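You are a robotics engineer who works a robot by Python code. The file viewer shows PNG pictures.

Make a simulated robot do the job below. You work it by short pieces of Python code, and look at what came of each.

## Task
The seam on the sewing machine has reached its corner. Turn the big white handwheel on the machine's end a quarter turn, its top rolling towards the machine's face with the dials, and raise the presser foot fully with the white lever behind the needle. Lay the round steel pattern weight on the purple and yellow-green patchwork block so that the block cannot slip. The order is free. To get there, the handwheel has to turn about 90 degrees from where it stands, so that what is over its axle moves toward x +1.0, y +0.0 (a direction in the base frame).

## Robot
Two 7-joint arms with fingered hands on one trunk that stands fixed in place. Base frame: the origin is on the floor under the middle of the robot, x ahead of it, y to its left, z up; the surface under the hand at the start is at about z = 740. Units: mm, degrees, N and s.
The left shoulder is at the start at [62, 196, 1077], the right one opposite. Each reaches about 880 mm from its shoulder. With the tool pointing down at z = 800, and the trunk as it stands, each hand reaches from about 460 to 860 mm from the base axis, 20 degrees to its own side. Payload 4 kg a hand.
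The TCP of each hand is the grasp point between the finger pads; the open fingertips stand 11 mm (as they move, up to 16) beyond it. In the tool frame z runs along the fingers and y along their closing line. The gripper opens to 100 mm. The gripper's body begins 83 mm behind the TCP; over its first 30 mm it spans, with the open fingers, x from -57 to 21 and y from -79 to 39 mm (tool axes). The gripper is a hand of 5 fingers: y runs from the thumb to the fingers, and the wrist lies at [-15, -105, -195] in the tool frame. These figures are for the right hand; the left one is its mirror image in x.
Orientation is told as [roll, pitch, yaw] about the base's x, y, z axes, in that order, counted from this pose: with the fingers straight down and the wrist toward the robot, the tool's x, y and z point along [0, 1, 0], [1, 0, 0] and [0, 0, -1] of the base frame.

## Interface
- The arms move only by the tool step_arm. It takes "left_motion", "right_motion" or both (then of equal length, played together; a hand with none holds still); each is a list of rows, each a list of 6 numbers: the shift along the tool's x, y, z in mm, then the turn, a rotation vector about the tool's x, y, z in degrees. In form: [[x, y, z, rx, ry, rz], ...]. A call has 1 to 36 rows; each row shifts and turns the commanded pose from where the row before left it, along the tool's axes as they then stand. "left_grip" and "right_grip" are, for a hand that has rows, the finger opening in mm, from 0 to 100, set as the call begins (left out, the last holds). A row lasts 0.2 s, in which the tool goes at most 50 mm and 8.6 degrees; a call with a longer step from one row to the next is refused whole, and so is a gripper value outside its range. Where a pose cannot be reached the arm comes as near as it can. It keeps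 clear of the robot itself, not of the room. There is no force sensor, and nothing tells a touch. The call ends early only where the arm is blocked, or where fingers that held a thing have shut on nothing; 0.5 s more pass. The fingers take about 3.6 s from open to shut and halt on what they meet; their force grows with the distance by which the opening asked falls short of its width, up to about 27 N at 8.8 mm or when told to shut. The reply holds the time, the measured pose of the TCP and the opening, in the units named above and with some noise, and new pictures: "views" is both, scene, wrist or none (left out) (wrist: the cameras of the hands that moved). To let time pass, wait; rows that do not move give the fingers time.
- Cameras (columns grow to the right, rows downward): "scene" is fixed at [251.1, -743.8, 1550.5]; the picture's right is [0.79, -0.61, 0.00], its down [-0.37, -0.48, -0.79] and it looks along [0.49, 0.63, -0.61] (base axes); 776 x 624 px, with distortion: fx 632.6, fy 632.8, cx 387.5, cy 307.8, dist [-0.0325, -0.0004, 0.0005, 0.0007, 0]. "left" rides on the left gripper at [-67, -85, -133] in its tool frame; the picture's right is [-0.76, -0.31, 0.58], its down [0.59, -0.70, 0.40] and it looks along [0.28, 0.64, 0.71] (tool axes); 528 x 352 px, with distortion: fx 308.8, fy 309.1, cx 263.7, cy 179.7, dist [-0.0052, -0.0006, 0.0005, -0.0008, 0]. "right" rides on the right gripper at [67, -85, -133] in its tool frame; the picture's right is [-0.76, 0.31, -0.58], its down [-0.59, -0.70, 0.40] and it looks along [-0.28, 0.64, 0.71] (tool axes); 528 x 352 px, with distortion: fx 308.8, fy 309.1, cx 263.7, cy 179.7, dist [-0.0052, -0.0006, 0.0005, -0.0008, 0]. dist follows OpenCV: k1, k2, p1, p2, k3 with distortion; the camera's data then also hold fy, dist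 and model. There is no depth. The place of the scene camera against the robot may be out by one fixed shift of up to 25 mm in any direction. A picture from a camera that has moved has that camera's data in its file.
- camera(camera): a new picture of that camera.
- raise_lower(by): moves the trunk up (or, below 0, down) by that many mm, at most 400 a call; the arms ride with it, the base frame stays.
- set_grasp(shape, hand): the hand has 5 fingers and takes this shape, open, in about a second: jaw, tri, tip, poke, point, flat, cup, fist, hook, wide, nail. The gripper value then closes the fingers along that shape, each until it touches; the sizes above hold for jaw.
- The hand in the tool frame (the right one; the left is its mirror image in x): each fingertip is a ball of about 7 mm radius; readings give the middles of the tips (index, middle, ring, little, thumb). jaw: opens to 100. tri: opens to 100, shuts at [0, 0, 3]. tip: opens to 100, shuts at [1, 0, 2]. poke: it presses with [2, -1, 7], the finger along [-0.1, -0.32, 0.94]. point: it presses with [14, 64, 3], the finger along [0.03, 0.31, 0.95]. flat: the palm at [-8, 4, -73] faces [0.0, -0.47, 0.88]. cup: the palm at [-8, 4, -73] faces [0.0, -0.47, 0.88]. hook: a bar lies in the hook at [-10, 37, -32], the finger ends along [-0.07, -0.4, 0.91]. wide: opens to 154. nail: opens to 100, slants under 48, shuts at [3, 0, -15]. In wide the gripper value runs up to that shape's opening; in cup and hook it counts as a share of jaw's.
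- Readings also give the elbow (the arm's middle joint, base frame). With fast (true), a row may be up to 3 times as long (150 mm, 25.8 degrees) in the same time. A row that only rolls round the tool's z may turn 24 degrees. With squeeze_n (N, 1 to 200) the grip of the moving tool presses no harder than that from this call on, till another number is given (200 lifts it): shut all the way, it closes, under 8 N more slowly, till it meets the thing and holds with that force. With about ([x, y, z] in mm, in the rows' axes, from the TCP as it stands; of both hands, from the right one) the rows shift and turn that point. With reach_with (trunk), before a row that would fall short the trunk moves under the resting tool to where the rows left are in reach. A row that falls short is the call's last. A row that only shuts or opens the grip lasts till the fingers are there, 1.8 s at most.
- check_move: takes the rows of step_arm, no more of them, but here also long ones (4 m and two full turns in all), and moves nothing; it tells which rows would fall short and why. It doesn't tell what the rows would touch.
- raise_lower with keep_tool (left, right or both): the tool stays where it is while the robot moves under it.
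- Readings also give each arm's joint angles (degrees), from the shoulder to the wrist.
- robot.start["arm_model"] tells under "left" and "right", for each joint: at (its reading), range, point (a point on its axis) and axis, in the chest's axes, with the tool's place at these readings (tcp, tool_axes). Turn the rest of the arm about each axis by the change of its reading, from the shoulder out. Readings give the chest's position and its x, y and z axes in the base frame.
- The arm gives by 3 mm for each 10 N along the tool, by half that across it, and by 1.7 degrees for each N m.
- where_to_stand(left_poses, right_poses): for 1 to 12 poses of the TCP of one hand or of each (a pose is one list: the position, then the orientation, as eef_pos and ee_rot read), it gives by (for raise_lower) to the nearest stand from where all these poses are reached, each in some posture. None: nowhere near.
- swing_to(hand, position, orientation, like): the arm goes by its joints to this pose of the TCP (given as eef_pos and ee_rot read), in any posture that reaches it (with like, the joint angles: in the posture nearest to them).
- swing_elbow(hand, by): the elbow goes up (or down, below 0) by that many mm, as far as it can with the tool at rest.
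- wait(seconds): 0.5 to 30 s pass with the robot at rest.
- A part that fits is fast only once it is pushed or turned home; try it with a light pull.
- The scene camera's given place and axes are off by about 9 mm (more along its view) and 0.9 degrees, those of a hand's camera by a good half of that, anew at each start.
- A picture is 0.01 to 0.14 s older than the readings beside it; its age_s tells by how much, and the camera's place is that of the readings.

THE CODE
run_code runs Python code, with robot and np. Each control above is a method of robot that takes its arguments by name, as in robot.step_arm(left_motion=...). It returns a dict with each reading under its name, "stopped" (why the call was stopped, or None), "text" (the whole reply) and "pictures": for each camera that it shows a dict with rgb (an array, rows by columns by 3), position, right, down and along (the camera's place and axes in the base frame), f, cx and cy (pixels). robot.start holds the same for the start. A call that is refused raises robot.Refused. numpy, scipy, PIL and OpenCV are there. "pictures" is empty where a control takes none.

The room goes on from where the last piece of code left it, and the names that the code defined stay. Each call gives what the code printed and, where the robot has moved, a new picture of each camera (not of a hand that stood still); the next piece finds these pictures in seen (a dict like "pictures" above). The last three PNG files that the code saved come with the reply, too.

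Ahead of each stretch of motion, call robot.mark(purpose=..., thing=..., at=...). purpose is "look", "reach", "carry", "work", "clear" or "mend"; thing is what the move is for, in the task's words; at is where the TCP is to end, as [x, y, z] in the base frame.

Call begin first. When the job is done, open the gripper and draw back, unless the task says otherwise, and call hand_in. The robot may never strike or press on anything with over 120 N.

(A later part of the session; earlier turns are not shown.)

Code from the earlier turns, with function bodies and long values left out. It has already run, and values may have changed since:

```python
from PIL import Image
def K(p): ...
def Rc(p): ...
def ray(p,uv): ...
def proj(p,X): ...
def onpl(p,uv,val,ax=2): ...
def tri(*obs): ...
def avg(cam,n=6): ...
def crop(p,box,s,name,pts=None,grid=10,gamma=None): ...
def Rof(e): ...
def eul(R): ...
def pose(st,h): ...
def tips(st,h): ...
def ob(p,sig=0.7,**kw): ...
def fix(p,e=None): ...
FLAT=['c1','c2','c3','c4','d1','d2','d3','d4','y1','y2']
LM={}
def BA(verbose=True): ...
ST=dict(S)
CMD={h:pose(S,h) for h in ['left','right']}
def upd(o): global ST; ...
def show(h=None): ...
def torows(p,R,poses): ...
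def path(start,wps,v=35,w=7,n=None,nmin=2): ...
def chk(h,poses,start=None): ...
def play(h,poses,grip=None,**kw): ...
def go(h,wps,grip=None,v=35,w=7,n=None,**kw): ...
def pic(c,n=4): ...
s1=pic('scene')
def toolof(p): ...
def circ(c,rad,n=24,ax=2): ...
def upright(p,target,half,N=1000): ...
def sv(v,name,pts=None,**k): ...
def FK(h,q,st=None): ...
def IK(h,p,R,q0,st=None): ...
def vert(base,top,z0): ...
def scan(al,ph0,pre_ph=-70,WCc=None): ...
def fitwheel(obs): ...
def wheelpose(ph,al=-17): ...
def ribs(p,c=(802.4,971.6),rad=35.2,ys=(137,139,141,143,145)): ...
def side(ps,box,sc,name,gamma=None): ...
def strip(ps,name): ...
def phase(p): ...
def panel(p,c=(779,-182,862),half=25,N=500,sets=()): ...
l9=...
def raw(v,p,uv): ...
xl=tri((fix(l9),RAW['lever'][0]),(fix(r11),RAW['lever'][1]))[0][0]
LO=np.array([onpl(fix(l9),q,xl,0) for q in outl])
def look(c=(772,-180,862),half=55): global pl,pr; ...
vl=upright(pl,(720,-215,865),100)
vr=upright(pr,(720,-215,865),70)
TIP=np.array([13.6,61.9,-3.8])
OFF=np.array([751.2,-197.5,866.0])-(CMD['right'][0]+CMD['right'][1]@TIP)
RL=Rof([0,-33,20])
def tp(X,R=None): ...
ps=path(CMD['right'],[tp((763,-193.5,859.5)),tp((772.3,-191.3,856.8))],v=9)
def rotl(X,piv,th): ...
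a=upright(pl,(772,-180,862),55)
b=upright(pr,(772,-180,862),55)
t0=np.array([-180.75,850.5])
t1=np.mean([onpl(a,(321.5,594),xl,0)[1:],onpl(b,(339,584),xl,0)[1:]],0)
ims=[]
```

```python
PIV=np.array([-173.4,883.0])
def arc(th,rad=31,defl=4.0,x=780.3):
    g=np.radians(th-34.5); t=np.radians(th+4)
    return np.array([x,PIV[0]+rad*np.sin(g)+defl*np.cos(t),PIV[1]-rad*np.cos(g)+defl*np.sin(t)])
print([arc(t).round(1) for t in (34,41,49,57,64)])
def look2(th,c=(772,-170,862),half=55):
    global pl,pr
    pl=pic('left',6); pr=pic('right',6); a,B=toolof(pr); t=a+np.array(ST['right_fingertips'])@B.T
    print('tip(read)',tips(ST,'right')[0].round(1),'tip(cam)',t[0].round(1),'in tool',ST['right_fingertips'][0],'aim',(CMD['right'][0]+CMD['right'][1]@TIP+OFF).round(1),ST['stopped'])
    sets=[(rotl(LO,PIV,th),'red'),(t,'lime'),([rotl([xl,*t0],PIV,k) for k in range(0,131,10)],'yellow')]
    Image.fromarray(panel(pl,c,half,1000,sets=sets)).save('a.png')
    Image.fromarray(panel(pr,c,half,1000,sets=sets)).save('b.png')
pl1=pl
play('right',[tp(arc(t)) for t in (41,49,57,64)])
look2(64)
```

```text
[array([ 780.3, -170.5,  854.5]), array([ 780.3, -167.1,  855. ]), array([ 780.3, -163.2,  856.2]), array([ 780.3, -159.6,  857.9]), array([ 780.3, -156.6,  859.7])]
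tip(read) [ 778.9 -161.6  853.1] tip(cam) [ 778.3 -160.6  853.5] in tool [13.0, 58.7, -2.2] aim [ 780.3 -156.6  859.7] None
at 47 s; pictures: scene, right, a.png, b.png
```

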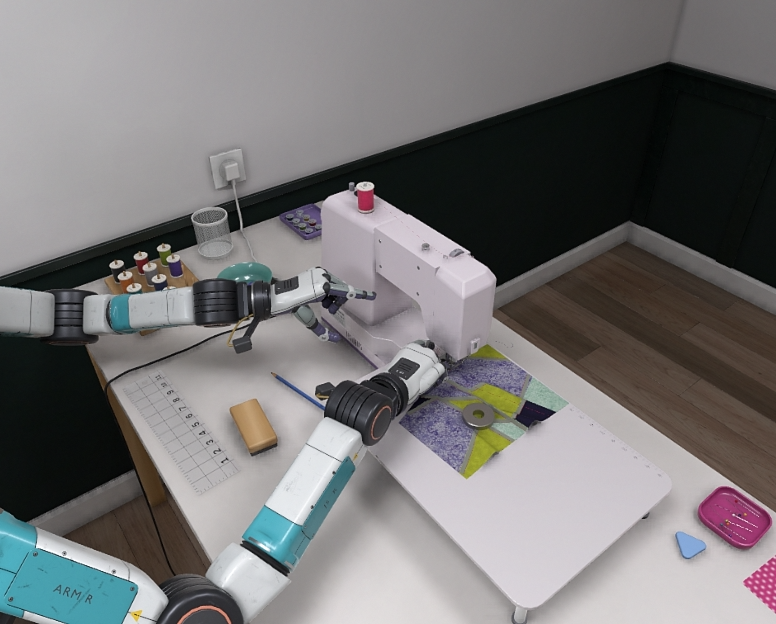

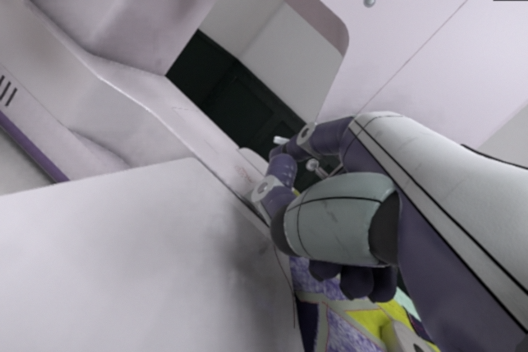

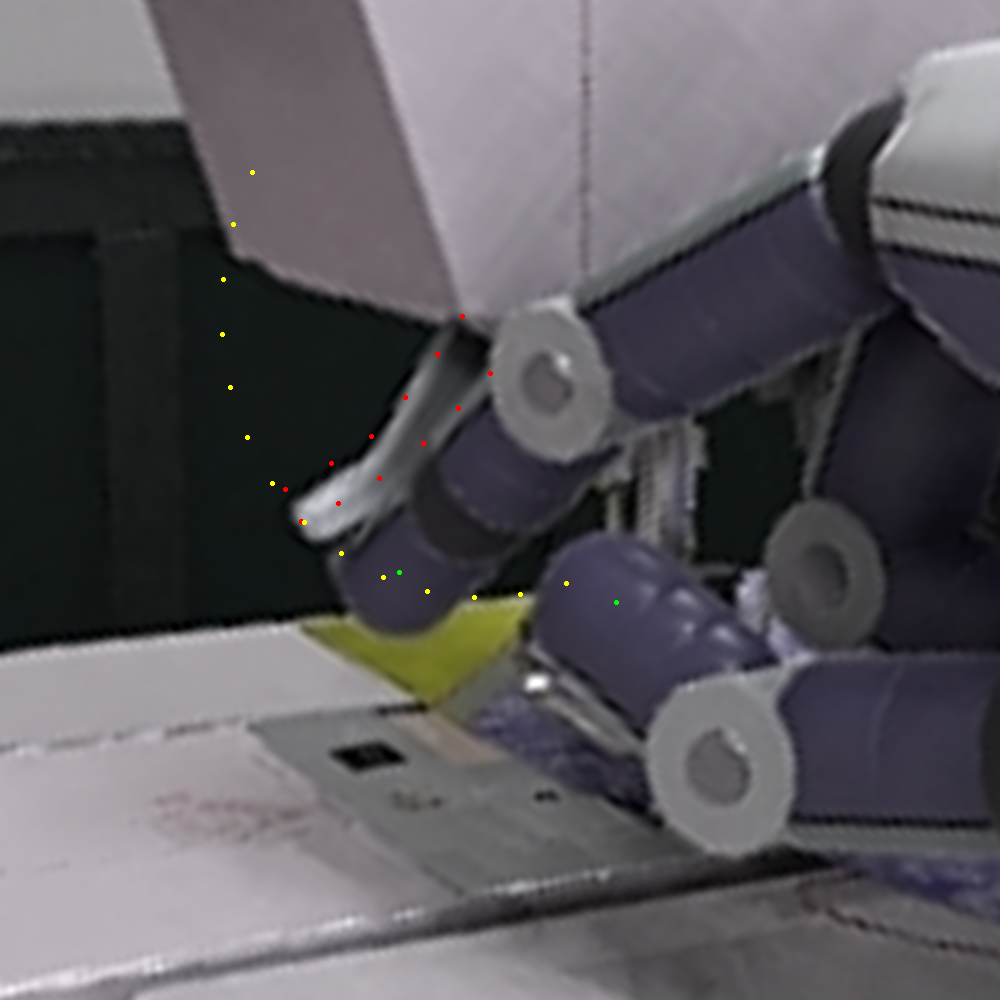

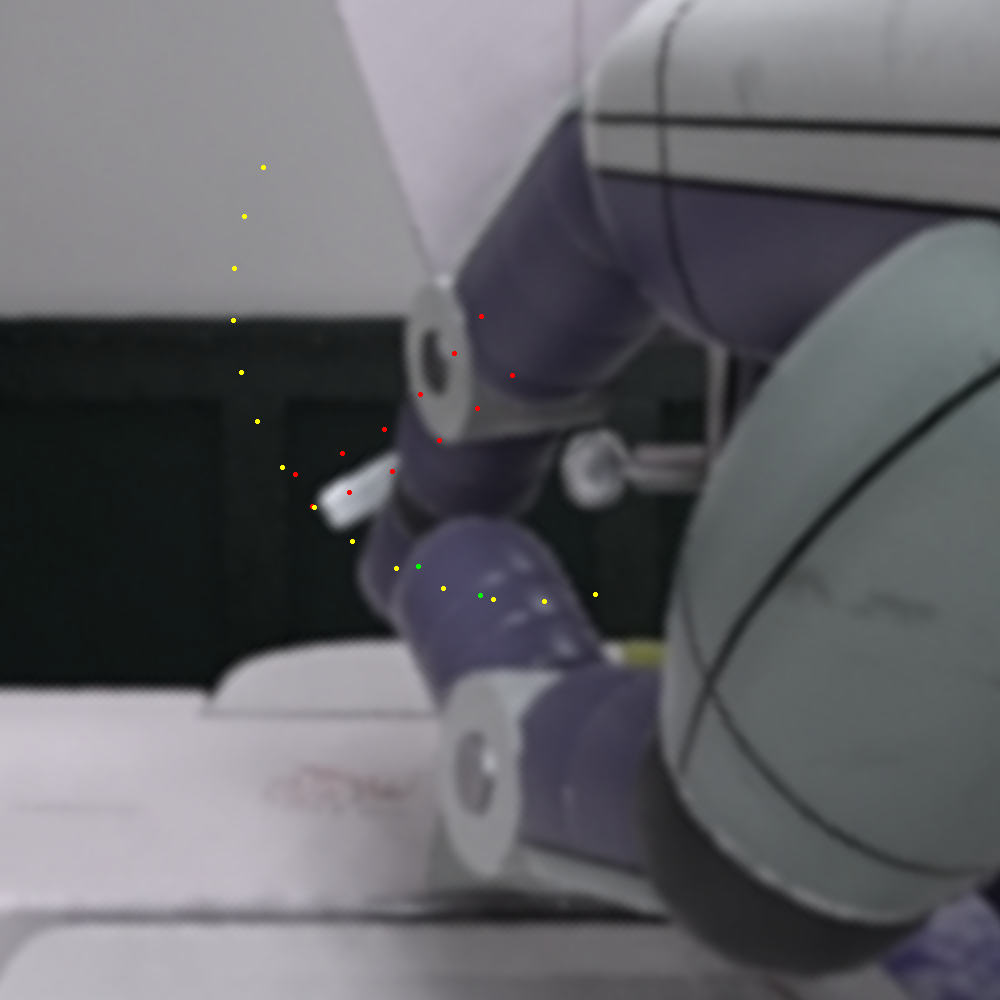

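```python
pl2=pl
play('right',[tp(X) for X in [(780.7,-155,863),(781,-153.3,866.2)]])
look2(72)
```

```text
tip(read) [ 779.  -161.7  852.2] tip(cam) [ 776.6 -162.6  851.9] in tool [11.6, 54.7, -0.6] aim [ 781.  -153.3  866.2] None
at 47 s; pictures: scene, right, a.png, b.png
```

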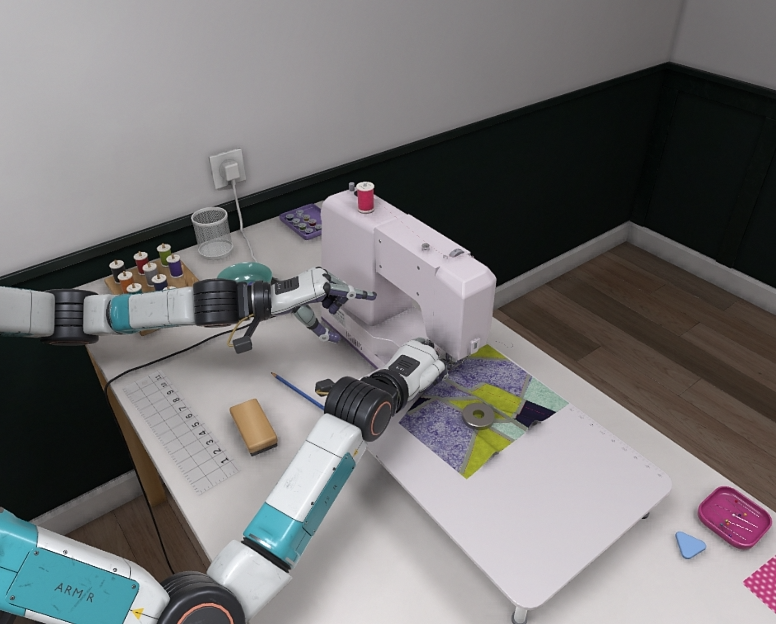

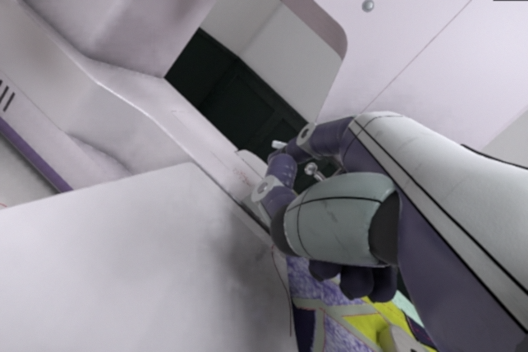

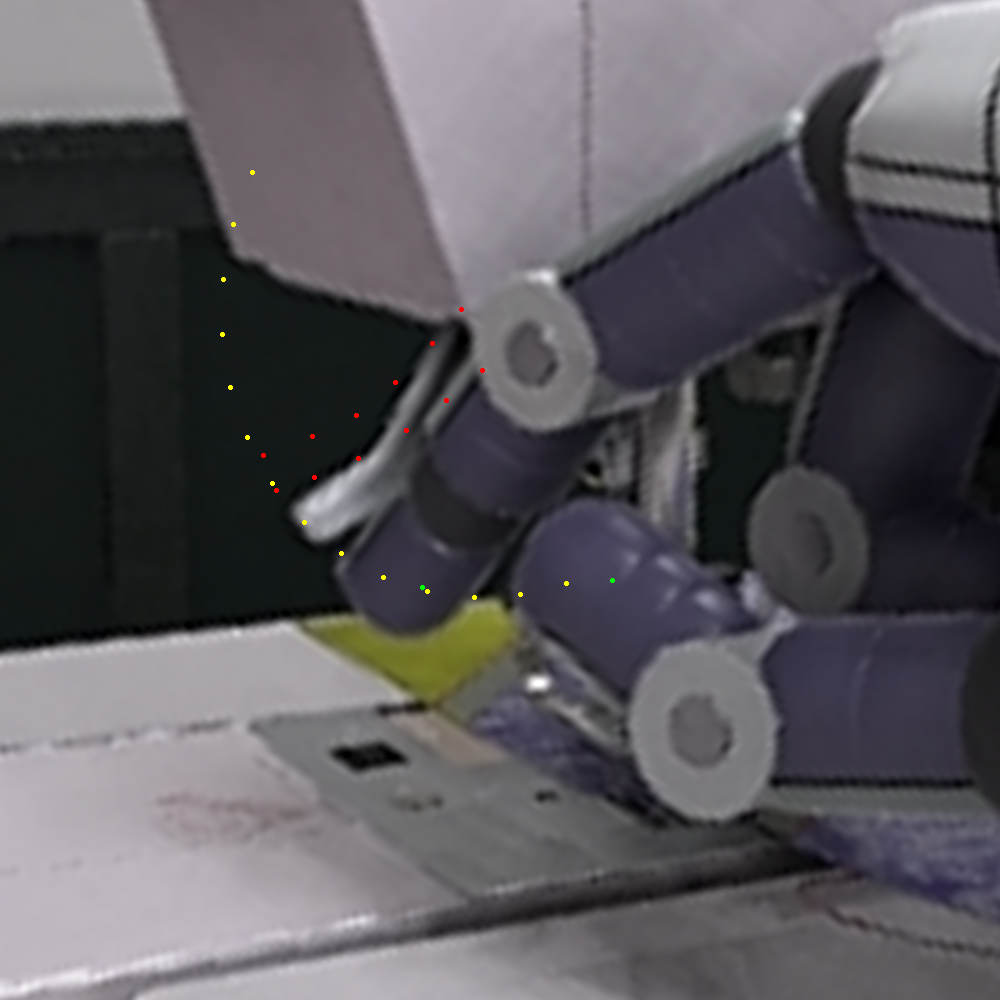

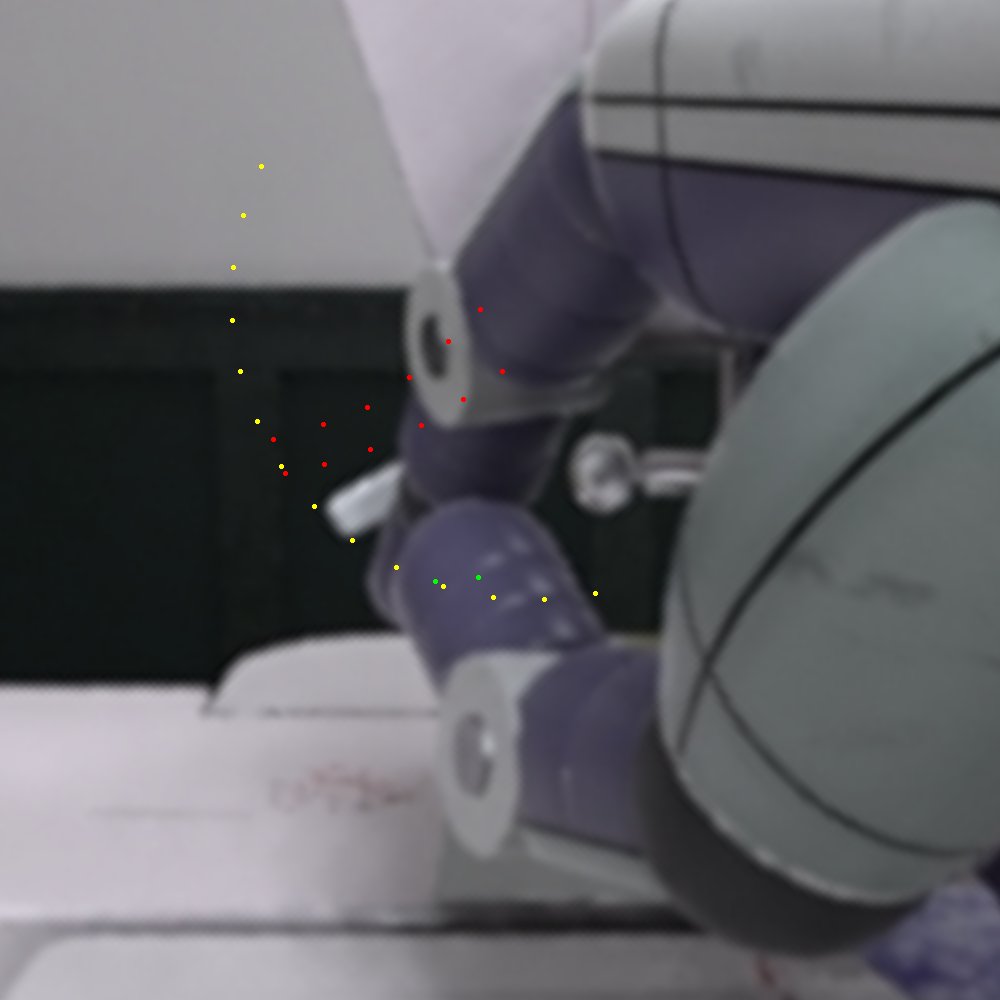

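```python
pl3=pl
robot.mark(purpose='clear',thing='white presser foot lever behind the needle',at=[float(v) for v in tp((735,-175,868))[0].round()])
play('right',[tp(X) for X in [(780.3,-156.5,860),(778.5,-160,854.5),(773,-162.5,853.5),(763,-165,857),(750,-168,864),(740,-171,870)]])
look2(59)
pl4=pl
ims=[panel(p,(785,-178,850),38,500) for p in (l9,pl2,pl3,pl4)]
Image.fromarray(np.vstack([np.hstack(ims[:2]),np.hstack(ims[2:])])).save('c.png')
```

```text
tip(read) [ 742.  -172.7  868.8] tip(cam) [ 739.7 -171.4  868.8] in tool [14.3, 63.9, -3.6] aim [ 740. -171.  870.] None
at 49 s; pictures: scene, right, a.png, b.png, c.png
```

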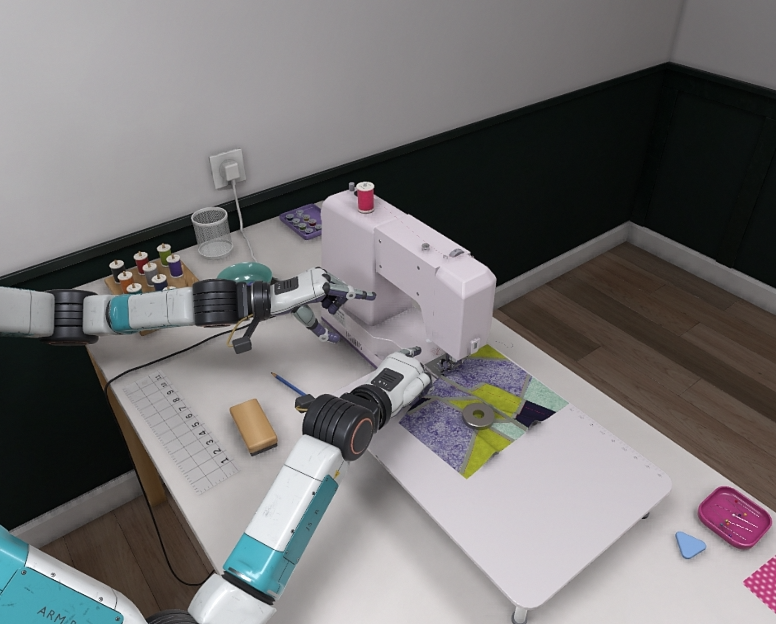

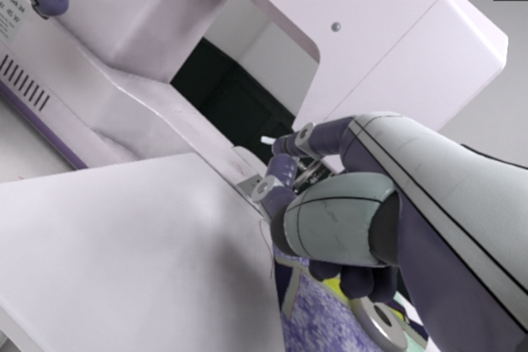

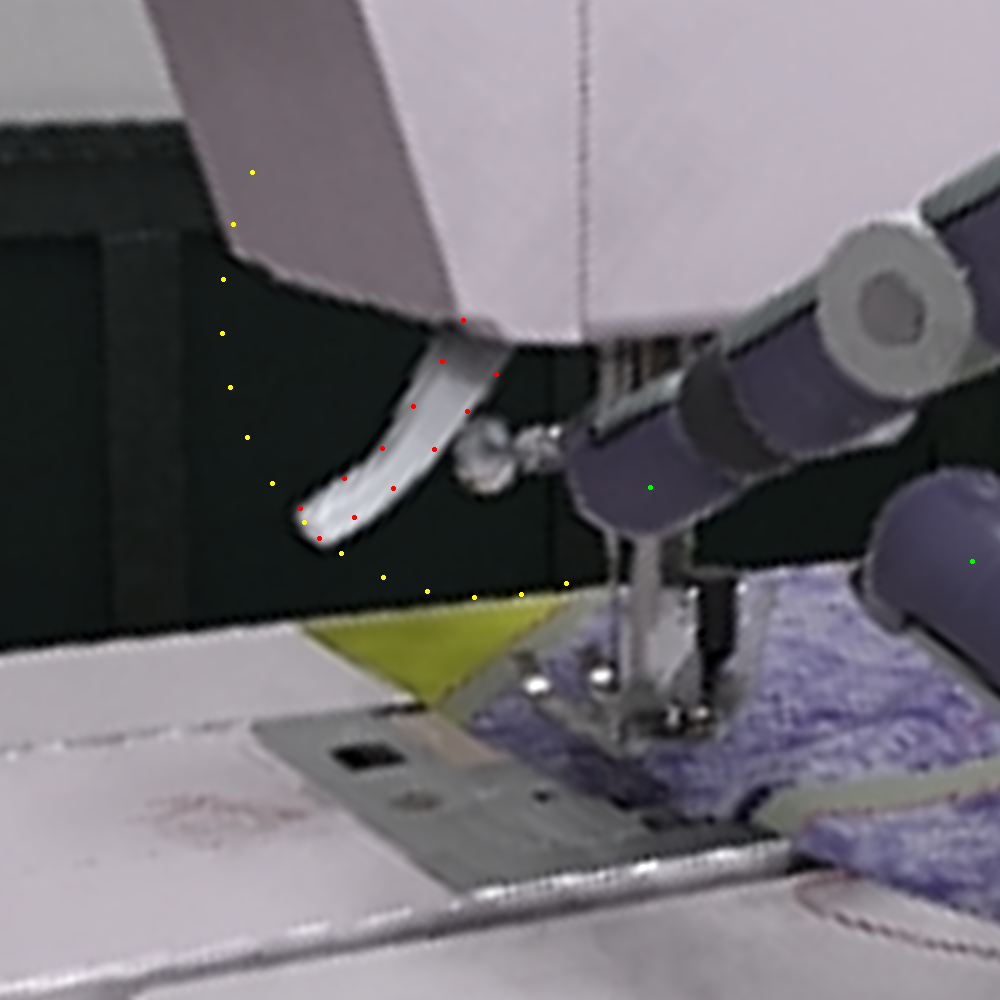

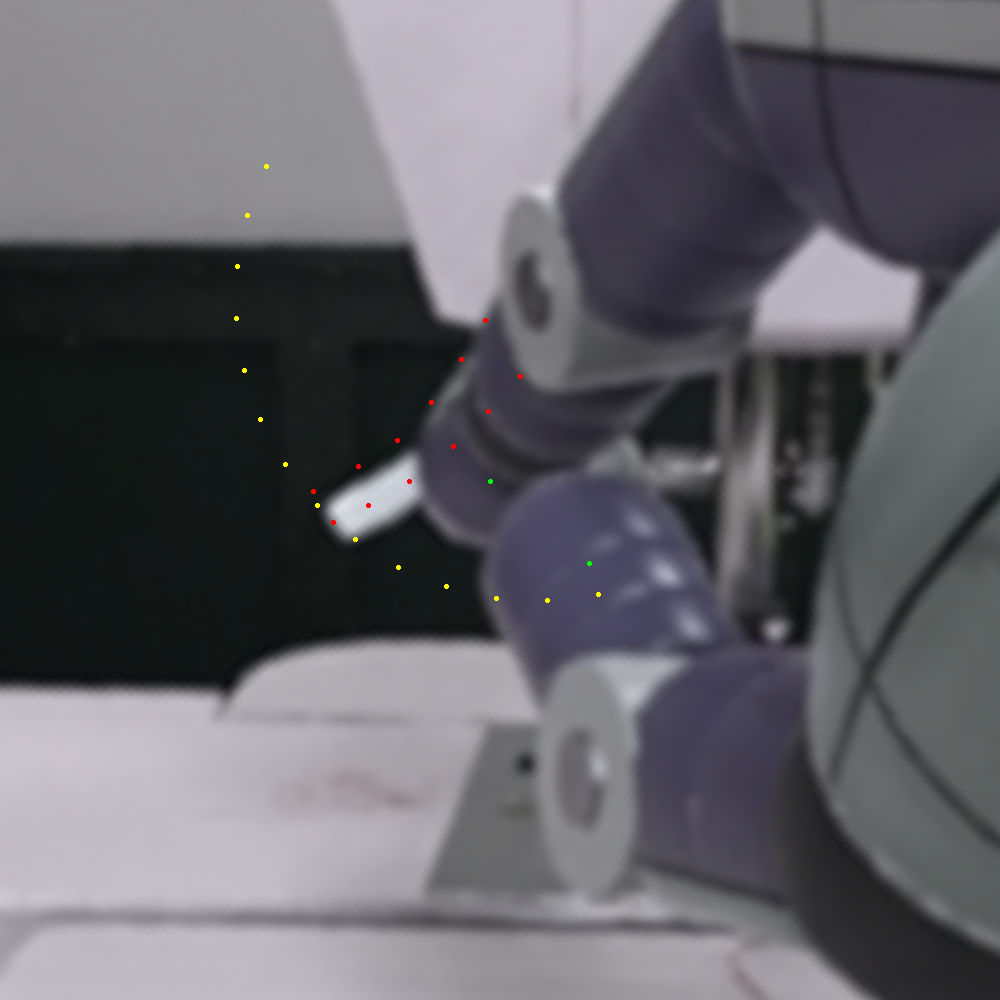

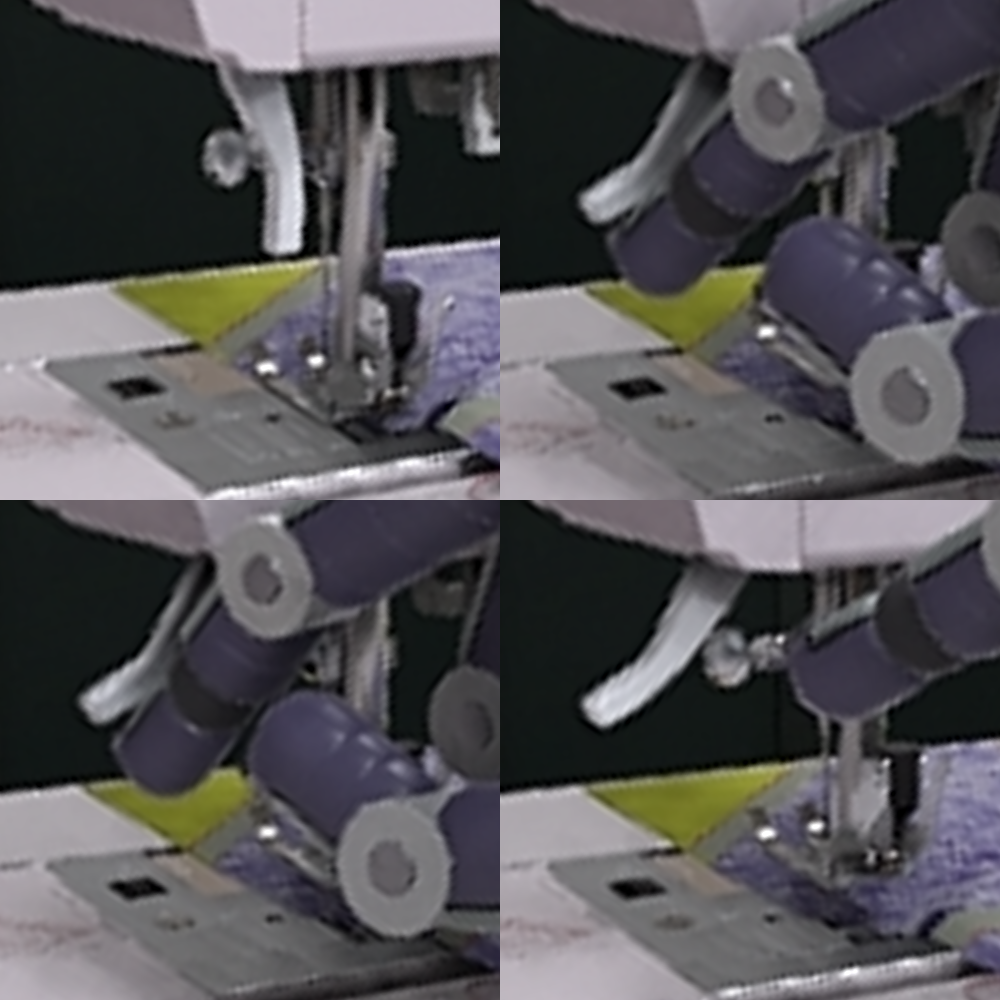

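```python
robot.mark(purpose='clear',thing='sewing machine',at=[590,-255,925])
pR=path(CMD['right'],[((590,-255,925),Rof([0,-33,14]))],n=7); pL=path(CMD['left'],[((595,0,945),Rof([0,-45,-24]))],n=7)
kw=dict(left_motion=torows(*CMD['left'],pL),right_motion=torows(*CMD['right'],pR))
t=robot.check_move(**kw)['text']; print(t)
if t.startswith('every'):
    o=upd(robot.step_arm(**kw,left_grip=100,right_grip=100)); CMD['left']=pL[-1]; CMD['right']=pR[-1]
show()
pl=pic('left',8); pr=pic('right',8); sf=pic('scene',6)
sets=[(rotl(LO,PIV,59),'red'),([LM['screw']],'lime')]
Image.fromarray(np.hstack([panel(p,(785,-178,855),50,700,sets=sets) for p in (pl,pr)])).save('a.png')
crop(fix(sf),(385,320,585,490),6,'b.png',pts=[LM[k] for k in FLAT])
Image.fromarray(np.clip(np.abs(sf['rgb'].astype(int)-s1['rgb'])*3,0,255).astype(np.uint8)).save('c.png')
```

```text
every row is in reach
left fingertips at the last pose, as now bent (base frame): [[627.0, -17.0, 981.0], [570.0, 20.0, 961.0], [568.0, 37.0, 964.0], [566.0, 48.0, 970.0], [563.0, 13.0, 907.0]]
right fingertips at the last pose, as now bent (base frame): [[636.0, -229.0, 964.0], [553.0, -274.0, 953.0], [550.0, -289.0, 957.0], [553.0, -299.0, 962.0], [597.0, -235.0, 963.0]]
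left pos [592.6, -1.4, 947.2] rot [0.0, -45.2, -24.3] gap 99.6 
  cmd [595.   0. 945.] [  0. -45. -24.] 
  tips [[-1.4, 54.9, -0.2], [8.7, -12.2, -31.9], [23.7, -16.4, -40.7], [33.7, -16.1, -49.2], [-0.6, -58.0, 3.0]] 
  q [52.2, 32.5, -49.4, 124.3, 3.8, -57.4, 49.2] elbow [286.0, 359.6, 872.0]
right pos [589.1, -256.5, 926.8] rot [-0.2, -33.0, 13.9] gap 93.0 
  cmd [ 590. -255.  925.] [ -0. -33.  14.] 
  tips [[13.8, 62.0, -4.0], [-8.6, -19.4, -45.1], [-22.7, -21.7, -50.6], [-34.5, -19.1, -55.0], [17.7, 29.4, -25.3]] 
  q [27.3, 48.4, -6.3, 123.9, 38.8, -57.5, 20.7] elbow [167.8, -450.7, 869.5]
stopped None t 51.1 chest [43.1, -1.1, 1078.4]
at 51 s; pictures: scene, right, left, a.png, b.png, c.png
```

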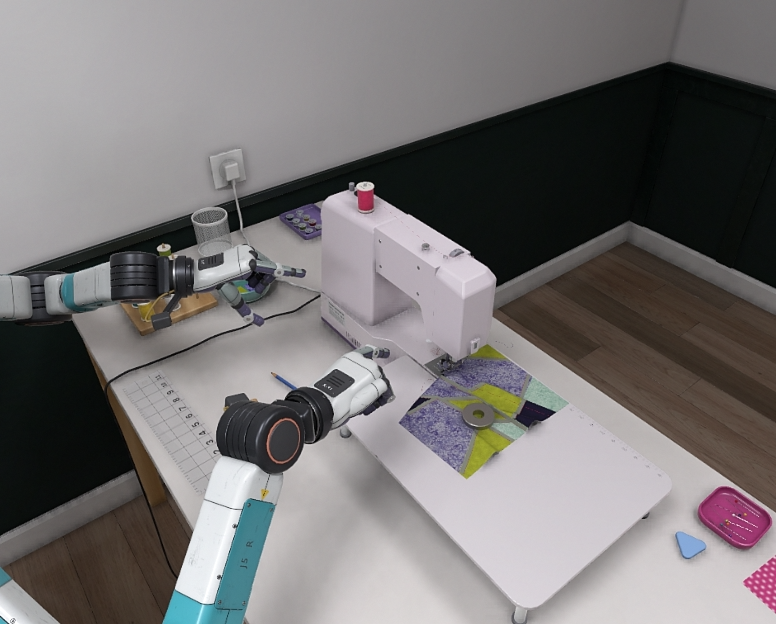

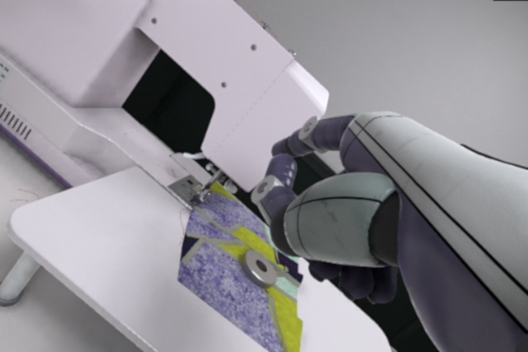

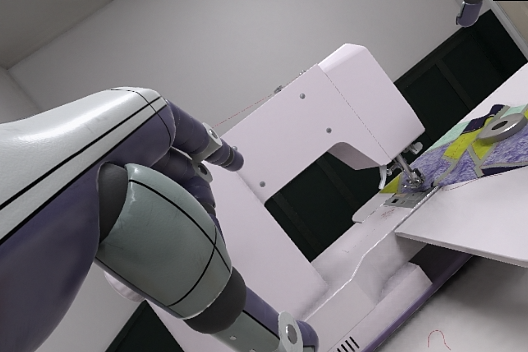

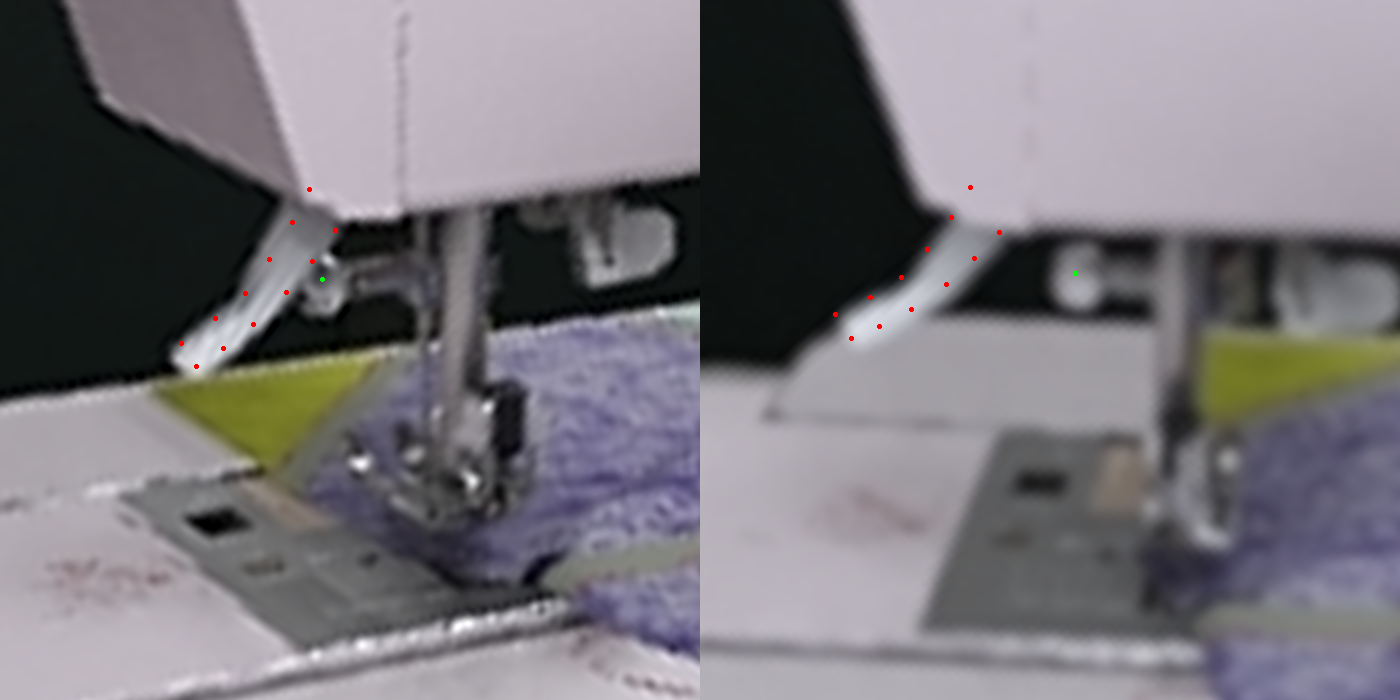

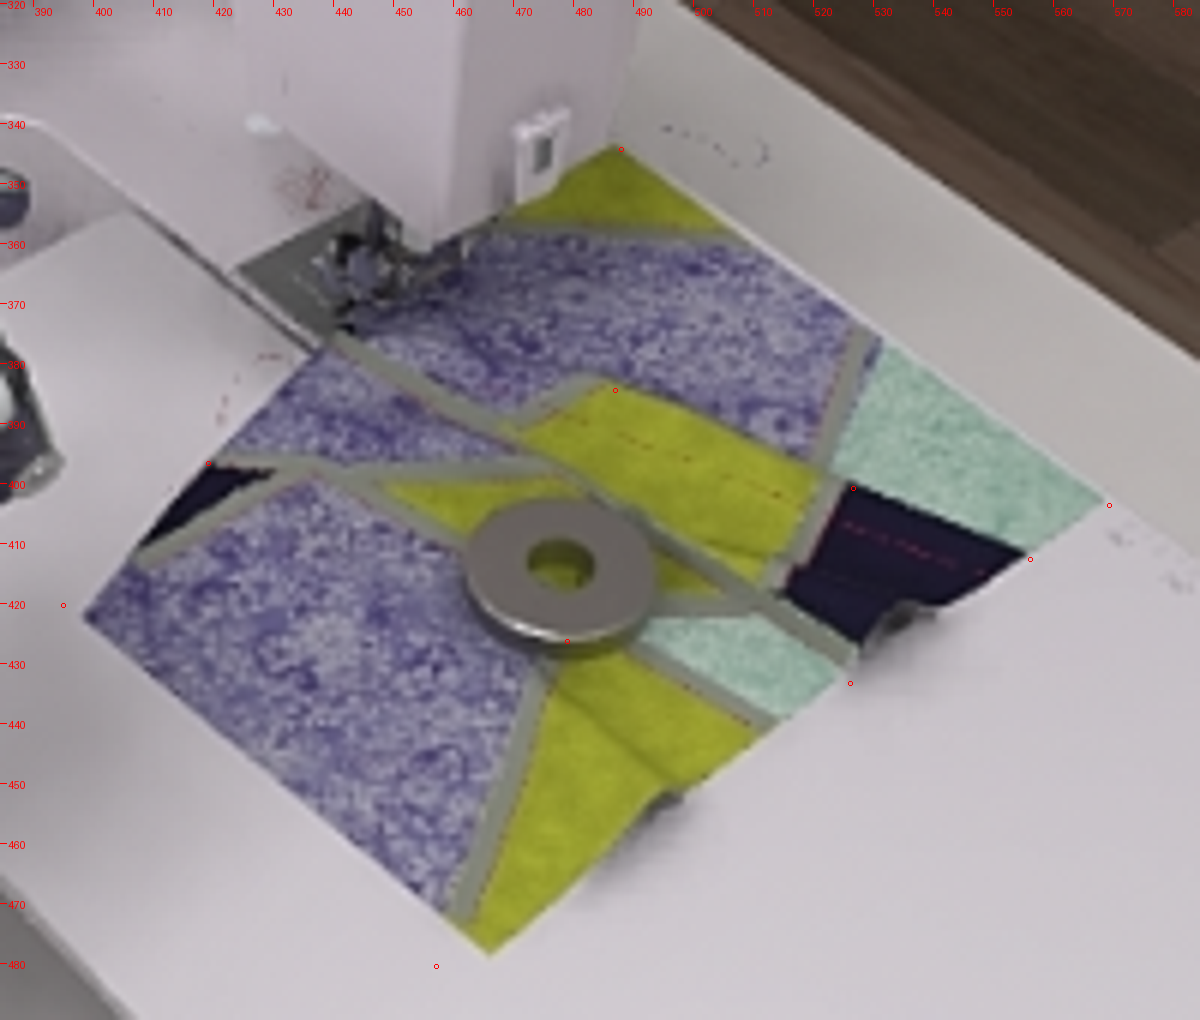

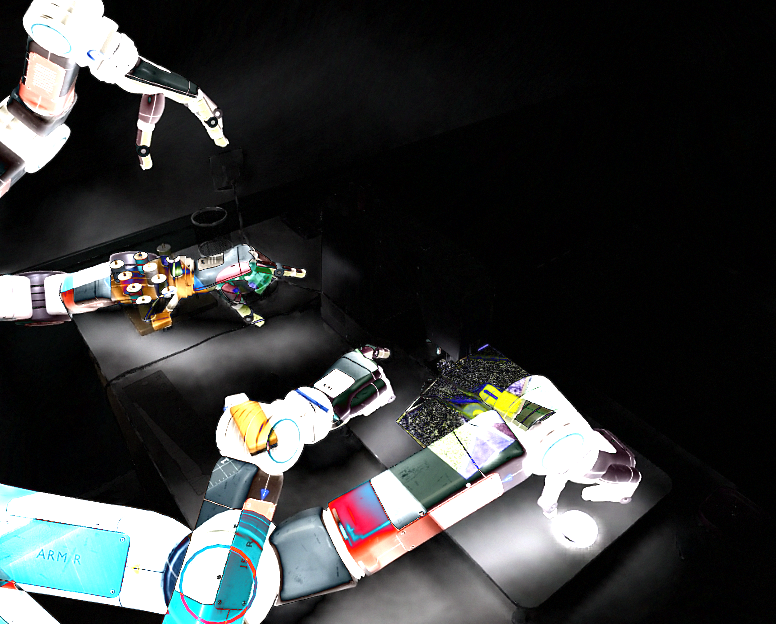

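Request:
hand_in()

```text
Handed in.
```

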